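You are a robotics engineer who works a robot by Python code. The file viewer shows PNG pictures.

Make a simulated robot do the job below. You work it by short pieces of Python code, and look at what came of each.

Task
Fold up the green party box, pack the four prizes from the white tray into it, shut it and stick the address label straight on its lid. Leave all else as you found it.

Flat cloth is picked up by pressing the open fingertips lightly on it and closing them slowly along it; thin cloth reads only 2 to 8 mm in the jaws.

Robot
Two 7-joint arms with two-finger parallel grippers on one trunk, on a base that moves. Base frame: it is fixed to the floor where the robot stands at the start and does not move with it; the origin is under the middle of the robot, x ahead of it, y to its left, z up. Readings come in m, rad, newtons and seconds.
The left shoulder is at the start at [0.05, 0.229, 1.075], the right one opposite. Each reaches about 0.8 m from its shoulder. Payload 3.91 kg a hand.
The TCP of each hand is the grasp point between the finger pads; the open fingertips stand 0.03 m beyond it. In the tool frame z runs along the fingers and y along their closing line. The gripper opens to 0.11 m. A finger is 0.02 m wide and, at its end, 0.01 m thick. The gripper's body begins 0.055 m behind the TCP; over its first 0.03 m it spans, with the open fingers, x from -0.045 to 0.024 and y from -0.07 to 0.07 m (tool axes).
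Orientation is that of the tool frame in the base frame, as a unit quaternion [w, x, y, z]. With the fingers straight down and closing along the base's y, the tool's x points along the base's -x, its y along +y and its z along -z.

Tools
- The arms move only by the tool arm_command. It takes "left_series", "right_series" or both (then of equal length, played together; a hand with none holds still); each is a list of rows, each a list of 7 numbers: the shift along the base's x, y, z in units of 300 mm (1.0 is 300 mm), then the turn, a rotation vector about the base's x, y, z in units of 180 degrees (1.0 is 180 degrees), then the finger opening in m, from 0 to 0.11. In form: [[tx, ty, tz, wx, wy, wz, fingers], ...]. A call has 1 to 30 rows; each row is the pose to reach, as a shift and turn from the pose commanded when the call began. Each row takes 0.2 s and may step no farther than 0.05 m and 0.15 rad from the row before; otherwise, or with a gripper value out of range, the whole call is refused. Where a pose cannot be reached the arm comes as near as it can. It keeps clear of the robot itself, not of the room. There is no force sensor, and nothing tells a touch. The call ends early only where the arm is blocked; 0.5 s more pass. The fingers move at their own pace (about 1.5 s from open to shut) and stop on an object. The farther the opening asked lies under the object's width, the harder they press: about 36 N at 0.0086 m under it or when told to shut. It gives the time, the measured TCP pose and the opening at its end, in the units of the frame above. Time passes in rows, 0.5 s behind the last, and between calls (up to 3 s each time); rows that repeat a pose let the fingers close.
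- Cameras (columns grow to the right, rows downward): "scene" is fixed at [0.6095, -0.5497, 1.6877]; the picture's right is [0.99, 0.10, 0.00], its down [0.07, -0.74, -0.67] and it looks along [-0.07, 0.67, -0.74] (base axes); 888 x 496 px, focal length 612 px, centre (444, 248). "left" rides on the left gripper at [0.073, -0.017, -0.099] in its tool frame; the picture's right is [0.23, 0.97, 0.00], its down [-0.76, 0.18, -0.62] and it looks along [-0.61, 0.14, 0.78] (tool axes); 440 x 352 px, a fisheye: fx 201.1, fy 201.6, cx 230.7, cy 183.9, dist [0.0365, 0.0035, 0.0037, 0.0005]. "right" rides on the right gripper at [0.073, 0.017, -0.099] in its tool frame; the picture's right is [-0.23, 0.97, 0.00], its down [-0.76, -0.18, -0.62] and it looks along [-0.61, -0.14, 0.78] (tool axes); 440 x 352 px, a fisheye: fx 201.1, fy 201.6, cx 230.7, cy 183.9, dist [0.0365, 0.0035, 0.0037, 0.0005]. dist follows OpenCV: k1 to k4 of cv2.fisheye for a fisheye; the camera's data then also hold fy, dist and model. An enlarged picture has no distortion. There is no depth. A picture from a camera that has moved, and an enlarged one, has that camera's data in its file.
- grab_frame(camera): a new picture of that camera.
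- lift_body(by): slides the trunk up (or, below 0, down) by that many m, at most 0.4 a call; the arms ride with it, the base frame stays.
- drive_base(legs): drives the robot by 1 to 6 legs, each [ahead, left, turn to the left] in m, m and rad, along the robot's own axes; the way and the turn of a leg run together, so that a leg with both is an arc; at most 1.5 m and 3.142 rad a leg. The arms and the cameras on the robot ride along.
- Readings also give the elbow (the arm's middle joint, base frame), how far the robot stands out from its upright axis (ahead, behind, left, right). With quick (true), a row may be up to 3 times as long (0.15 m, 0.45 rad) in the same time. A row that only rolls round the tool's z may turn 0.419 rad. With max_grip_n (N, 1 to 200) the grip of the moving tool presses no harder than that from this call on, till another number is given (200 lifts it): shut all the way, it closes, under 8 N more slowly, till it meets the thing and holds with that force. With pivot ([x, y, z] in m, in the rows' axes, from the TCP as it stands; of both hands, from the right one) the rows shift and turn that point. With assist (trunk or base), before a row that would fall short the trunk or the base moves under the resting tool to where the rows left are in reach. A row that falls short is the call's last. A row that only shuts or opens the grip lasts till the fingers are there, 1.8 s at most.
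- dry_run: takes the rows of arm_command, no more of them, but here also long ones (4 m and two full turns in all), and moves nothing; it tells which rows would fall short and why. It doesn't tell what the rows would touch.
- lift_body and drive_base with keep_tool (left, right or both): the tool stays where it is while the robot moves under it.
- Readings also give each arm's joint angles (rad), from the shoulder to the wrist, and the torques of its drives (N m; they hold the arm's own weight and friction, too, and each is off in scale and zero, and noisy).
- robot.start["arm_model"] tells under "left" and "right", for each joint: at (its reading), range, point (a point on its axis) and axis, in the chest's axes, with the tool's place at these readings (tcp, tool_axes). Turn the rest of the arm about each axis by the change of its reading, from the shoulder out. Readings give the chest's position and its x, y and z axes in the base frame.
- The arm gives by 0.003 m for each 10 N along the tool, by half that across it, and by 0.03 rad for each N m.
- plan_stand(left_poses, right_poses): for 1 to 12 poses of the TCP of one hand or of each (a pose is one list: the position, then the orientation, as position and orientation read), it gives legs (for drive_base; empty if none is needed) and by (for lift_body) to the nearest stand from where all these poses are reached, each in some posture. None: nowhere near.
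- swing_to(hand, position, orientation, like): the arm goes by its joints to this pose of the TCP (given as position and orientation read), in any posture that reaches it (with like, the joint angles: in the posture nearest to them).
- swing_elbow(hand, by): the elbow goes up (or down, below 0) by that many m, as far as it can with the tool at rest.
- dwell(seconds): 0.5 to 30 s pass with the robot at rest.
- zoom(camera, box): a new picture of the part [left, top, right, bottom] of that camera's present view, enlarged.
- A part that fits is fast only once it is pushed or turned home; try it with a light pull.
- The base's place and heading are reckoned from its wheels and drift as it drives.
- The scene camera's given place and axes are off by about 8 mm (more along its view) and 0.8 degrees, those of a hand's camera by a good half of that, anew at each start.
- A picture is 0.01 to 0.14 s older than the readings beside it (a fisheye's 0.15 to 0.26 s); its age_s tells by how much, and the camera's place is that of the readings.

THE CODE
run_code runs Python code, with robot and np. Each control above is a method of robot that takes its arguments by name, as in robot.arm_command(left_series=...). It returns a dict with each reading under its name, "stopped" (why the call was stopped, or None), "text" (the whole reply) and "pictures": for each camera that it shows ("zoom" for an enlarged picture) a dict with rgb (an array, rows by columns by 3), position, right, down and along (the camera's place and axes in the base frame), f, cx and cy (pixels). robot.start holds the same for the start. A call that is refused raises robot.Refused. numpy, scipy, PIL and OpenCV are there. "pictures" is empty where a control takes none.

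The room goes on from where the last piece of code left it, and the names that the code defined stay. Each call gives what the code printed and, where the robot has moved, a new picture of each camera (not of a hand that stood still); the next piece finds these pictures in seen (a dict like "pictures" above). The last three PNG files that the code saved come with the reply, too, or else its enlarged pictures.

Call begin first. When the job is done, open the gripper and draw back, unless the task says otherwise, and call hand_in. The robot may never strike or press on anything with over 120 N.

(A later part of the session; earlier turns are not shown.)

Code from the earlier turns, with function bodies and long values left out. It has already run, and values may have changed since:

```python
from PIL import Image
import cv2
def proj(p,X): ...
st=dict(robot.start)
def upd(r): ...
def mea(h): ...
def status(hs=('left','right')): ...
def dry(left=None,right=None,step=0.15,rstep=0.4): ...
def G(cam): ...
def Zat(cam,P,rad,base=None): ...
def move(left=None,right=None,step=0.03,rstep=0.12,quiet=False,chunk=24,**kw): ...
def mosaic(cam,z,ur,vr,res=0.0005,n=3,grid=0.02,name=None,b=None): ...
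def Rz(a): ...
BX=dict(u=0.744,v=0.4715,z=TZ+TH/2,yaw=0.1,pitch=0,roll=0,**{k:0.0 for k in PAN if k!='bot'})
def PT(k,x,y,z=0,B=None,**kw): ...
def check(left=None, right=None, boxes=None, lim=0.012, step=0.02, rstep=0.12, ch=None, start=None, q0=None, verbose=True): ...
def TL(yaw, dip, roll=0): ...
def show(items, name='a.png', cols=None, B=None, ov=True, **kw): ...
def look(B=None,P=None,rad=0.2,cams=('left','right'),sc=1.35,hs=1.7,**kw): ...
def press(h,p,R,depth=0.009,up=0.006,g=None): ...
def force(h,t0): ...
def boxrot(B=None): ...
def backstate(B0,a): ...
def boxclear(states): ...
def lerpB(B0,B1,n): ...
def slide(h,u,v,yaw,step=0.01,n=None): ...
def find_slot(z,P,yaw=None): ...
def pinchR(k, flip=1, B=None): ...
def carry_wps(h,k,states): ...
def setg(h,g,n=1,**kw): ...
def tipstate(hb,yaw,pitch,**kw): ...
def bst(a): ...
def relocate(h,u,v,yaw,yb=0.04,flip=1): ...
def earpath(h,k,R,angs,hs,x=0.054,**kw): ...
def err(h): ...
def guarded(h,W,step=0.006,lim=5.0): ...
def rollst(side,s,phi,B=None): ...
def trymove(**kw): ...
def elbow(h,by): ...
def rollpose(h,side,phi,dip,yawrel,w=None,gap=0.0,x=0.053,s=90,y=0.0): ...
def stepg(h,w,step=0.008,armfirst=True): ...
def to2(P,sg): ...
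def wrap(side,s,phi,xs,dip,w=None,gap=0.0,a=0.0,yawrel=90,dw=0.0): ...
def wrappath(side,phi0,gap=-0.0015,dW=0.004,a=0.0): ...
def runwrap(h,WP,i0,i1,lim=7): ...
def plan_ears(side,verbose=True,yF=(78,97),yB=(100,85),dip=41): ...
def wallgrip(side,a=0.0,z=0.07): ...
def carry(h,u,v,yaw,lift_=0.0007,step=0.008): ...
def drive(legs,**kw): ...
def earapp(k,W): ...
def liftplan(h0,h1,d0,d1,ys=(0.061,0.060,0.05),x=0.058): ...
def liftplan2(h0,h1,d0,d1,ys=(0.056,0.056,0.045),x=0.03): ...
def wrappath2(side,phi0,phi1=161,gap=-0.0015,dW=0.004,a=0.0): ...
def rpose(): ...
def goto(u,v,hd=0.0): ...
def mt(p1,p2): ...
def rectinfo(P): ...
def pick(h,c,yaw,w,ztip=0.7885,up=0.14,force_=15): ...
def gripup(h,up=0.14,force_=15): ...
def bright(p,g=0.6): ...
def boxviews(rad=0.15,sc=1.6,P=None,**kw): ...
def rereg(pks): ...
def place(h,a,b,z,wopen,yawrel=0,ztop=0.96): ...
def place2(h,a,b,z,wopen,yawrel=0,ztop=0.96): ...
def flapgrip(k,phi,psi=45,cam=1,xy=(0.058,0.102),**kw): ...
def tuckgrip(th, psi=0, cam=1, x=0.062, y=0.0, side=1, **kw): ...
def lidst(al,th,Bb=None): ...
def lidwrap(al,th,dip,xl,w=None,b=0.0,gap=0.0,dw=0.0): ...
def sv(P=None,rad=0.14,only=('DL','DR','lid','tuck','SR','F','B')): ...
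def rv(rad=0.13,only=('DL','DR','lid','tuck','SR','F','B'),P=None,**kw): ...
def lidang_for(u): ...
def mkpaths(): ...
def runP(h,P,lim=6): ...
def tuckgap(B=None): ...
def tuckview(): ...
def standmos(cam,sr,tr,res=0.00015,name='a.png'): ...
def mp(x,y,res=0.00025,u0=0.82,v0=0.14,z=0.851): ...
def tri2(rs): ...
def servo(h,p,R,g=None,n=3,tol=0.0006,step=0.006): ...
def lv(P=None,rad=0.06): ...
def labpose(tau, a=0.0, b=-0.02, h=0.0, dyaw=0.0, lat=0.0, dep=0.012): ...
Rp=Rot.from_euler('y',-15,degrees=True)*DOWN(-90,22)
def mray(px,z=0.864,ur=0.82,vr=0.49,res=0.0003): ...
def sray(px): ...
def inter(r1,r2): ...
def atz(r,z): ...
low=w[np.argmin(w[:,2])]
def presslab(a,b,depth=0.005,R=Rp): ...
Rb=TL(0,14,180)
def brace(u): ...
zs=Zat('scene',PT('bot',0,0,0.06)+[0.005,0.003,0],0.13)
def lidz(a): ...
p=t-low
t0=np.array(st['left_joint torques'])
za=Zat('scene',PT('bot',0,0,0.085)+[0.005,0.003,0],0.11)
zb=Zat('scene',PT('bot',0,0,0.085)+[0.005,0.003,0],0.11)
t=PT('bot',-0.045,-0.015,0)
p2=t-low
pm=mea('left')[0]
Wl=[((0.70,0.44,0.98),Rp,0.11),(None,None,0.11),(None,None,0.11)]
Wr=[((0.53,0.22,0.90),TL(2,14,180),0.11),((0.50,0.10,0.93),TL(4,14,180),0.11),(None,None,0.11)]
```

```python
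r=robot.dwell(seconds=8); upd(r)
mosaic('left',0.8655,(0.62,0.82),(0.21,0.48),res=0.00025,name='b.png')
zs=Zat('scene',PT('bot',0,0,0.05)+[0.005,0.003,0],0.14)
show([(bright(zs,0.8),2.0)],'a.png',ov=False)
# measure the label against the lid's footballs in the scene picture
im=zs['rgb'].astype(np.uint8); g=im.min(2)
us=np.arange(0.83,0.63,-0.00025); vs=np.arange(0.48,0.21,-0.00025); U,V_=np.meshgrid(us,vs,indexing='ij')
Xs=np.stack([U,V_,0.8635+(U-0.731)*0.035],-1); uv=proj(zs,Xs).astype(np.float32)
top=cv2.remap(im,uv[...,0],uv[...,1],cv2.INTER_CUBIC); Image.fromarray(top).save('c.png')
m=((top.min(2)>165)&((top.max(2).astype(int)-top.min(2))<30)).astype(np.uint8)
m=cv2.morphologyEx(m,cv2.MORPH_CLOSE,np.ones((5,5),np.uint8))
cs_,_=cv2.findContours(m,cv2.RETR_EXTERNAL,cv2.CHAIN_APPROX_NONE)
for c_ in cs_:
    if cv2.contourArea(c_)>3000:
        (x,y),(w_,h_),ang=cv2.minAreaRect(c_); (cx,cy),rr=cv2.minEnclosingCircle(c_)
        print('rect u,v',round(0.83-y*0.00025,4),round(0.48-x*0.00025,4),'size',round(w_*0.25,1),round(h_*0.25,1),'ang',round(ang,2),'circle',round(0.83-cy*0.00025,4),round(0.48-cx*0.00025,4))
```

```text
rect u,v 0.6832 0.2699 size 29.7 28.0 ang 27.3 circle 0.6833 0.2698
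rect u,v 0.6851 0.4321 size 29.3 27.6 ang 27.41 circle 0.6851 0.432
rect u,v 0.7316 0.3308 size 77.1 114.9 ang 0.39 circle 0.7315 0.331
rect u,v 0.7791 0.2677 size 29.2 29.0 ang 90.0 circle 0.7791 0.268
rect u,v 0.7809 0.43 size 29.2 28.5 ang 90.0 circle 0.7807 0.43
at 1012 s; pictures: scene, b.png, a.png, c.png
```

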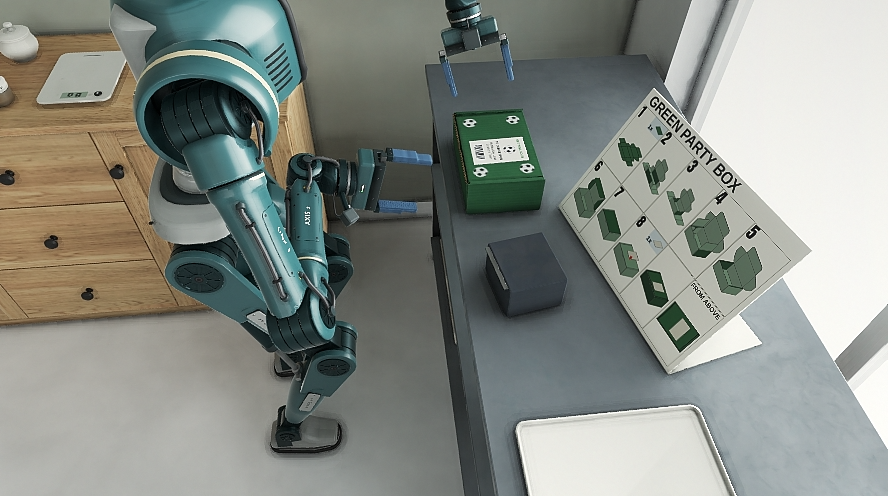

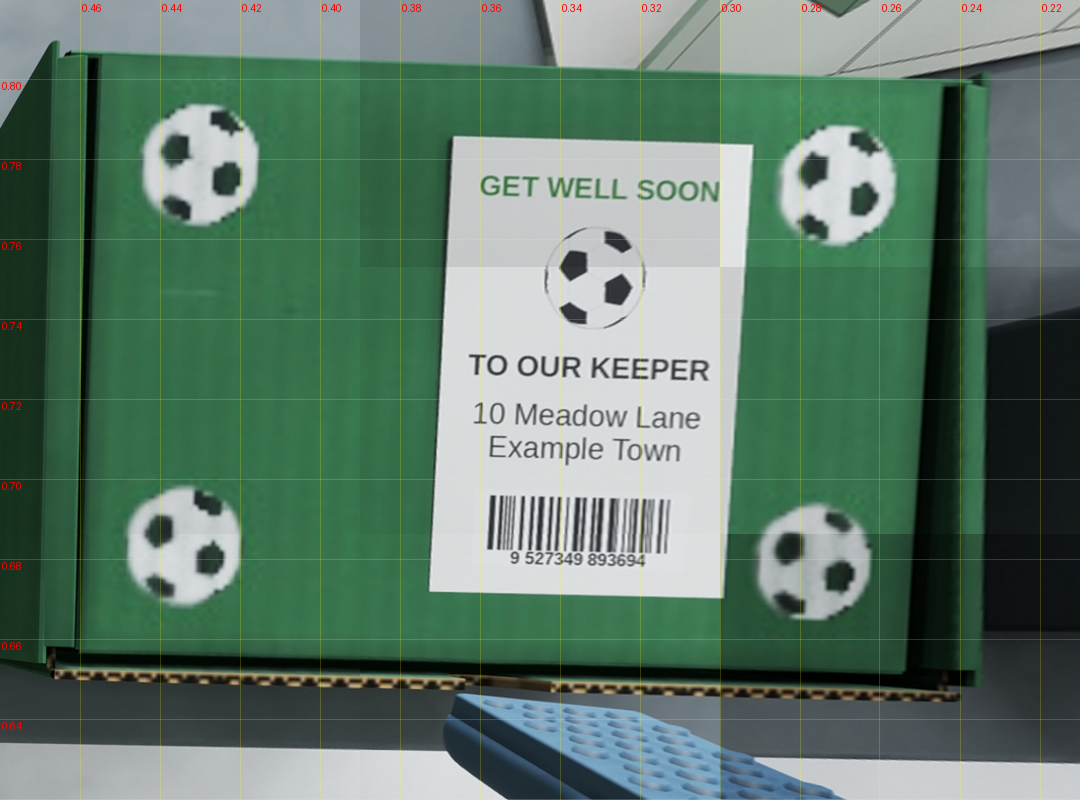

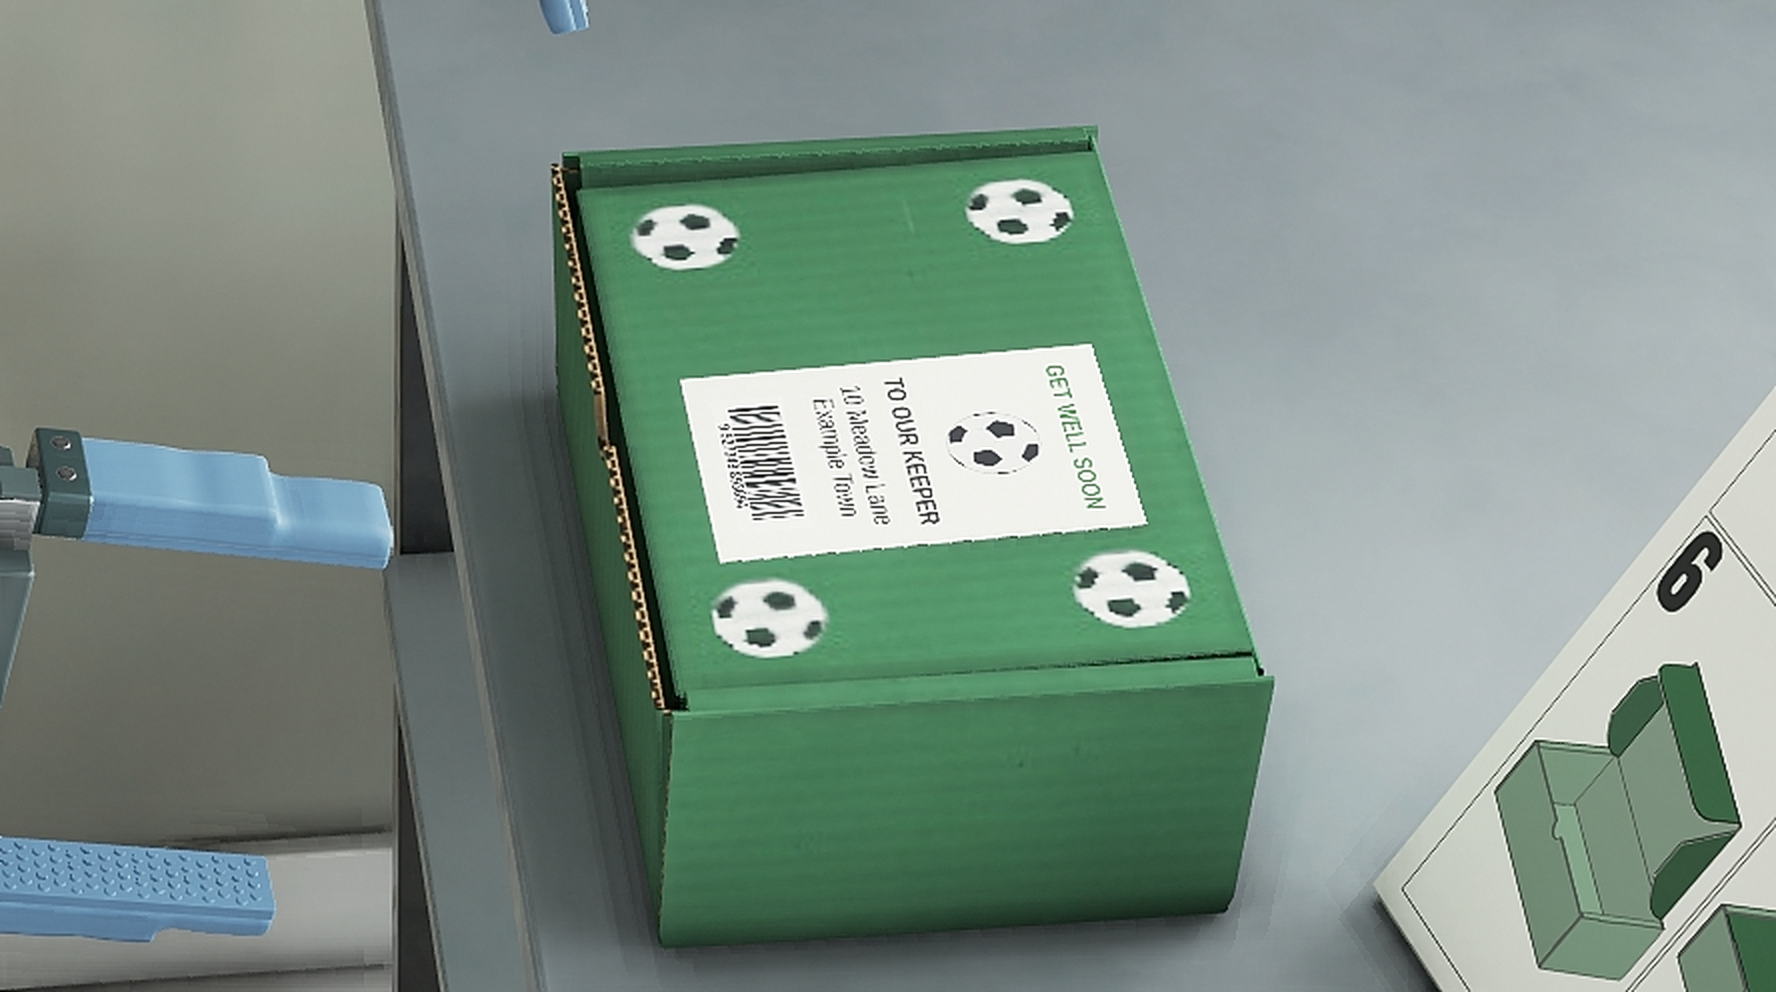

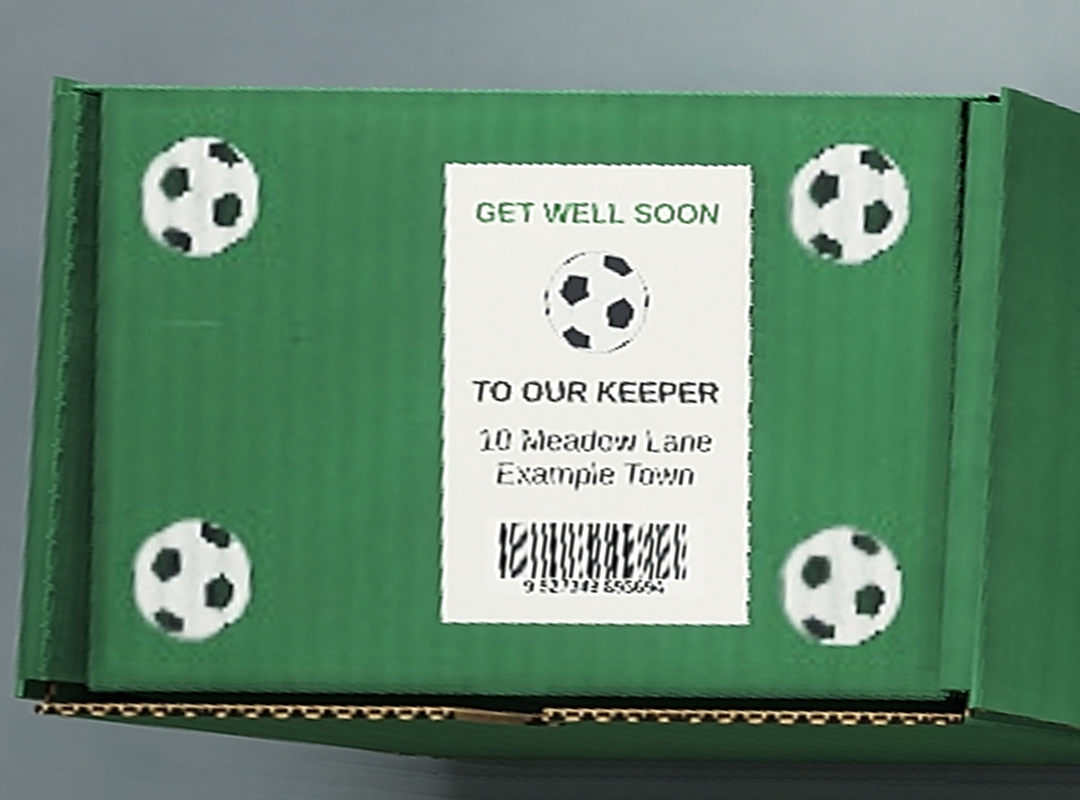

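```python
Wl=[((0.68,0.48,1.02),Rp,0.11),((0.62,0.54,1.04),Rp,0.11)]
Wr=[((0.55,0.16,0.92),TL(4,10,180),0.11),((0.55,0.02,0.95),TL(9,5,180),0.11)]
dry(left=Wl); dry(right=Wr)
check(left=Wl,right=Wr)
```

```text
every row is in reach
every row is in reach
clear
left end q [ 1.35  1.31 -1.25  2.08  1.69 -1.25 -0.88]
right end q [-0.11  1.37 -0.98  2.42 -1.19 -1.07  0.46]
at 1012 s; pictures: scene
```

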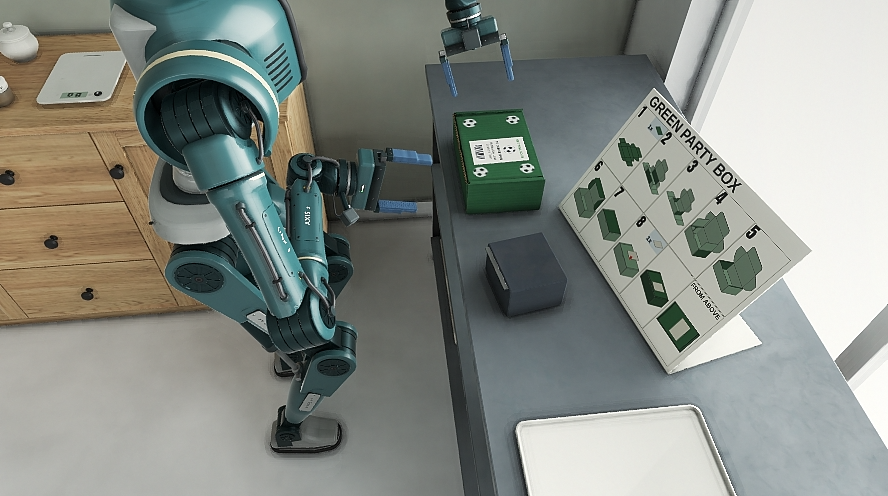

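```python
Wl=[((0.68,0.45,1.02),Rp,0.11),((0.63,0.46,1.06),Rp,0.11)]
dry(left=Wl); check(left=Wl,right=Wr)
move(left=Wl,right=Wr,step=0.015)
r=robot.dwell(seconds=3); upd(r)
a0=robot.start['pictures']['scene']['rgb'].astype(np.uint8); a1=G('scene')['rgb'].astype(np.uint8)
Image.fromarray(np.vstack([a0,a1])).resize((1332,1488),Image.BICUBIC).save('a.png')
```

```text
every row is in reach
clear
left end q [ 1.47  1.07 -1.31  2.1   1.61 -1.28 -0.61]
right end q [-0.11  1.37 -0.98  2.42 -1.19 -1.07  0.46]
left pos [0.6328 0.4586 1.0615] err mm [ 2.8 -1.4  1.5] rot err [0.  0.  0.1] w 0.1101 q [ 1.77  1.08 -1.66  2.08  1.7  -1.14 -0.63] elb [0.41 0.77 1.22]
right pos [0.5494 0.0199 0.9462] err mm [-0.6 -0.1 -3.8] rot err [ 0.2 -0.2 -0.4] w 0.11 q [ 0.33  1.39 -1.46  2.41 -1.18 -1.17  0.5 ] elb [ 0.29 -0.26  1.12]
at 1018 s; pictures: scene, right, left, a.png
```

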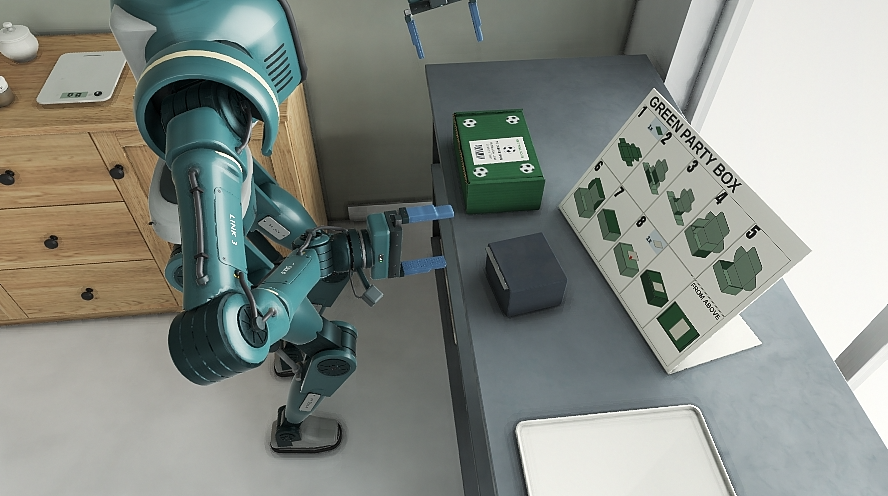

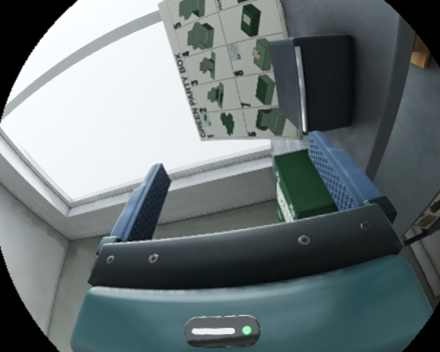

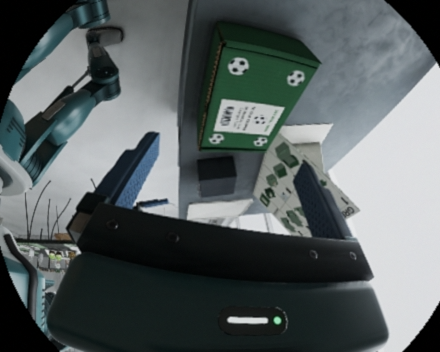

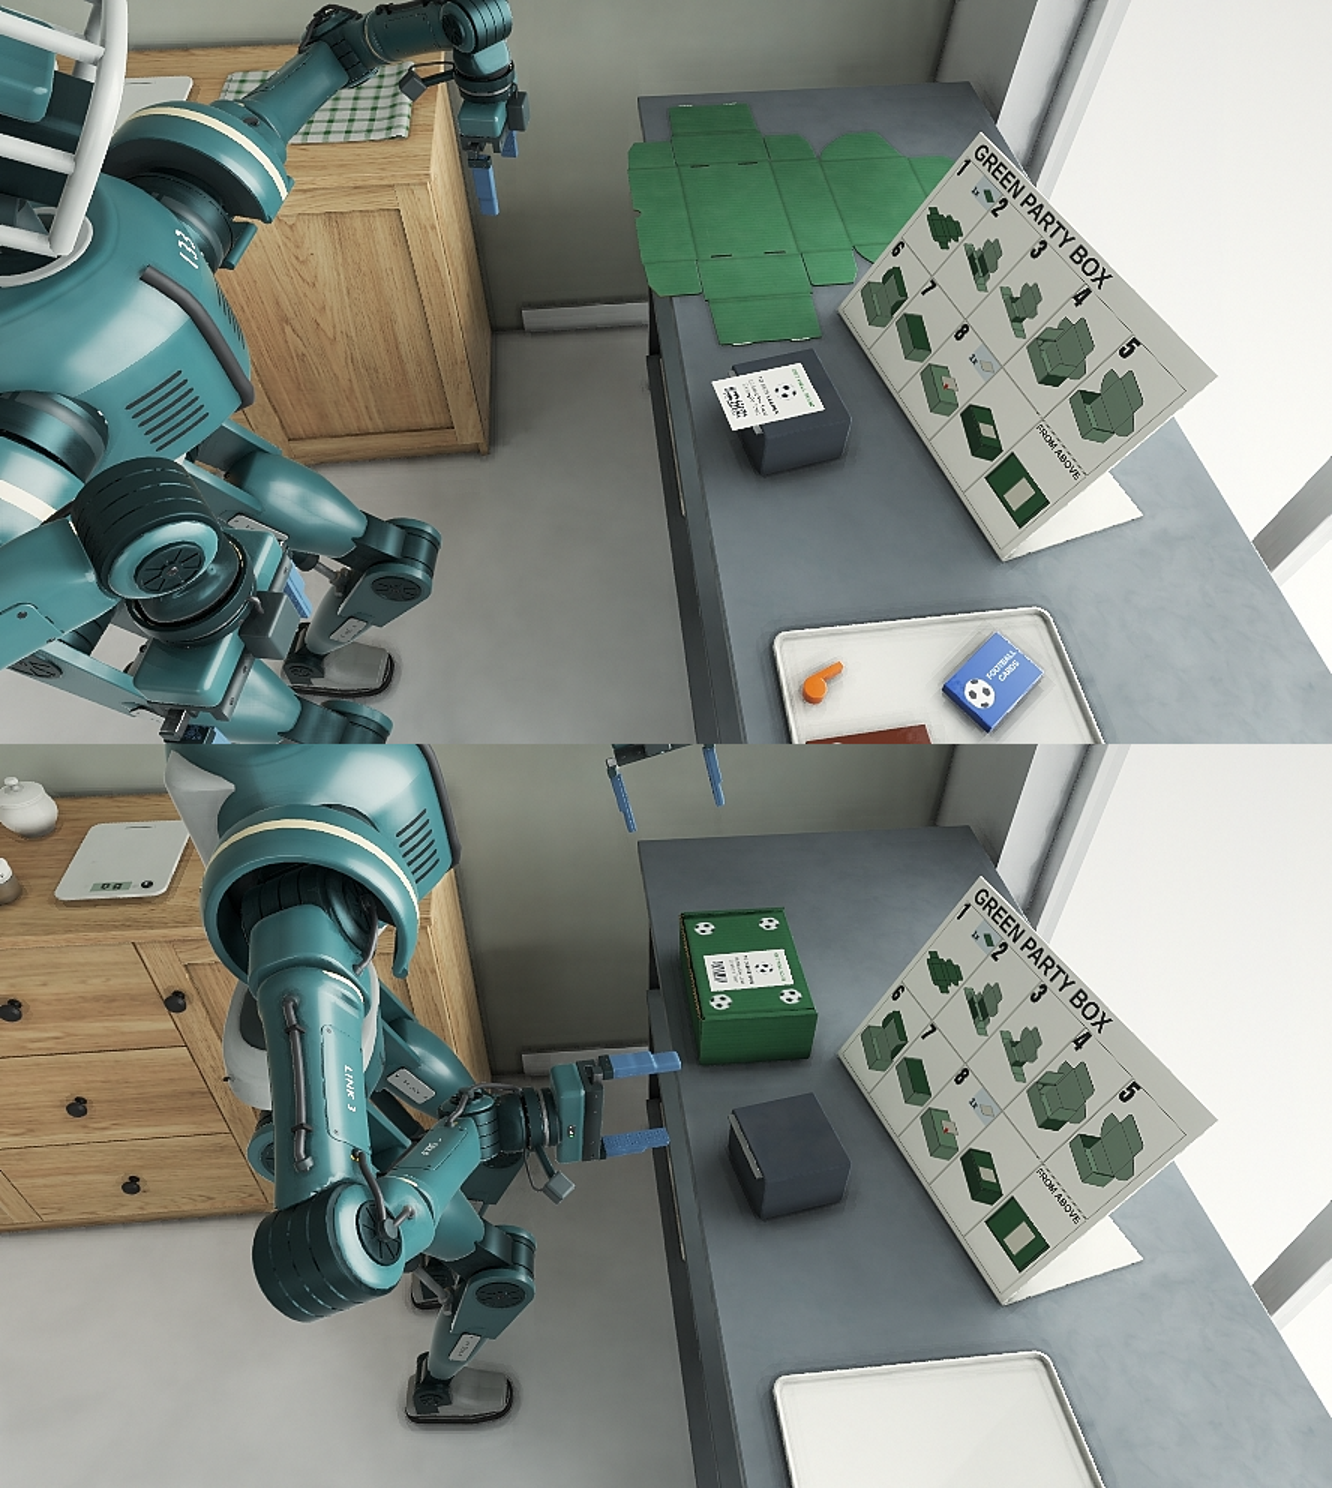

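Request:
hand_in()

```text
Handed in.
```

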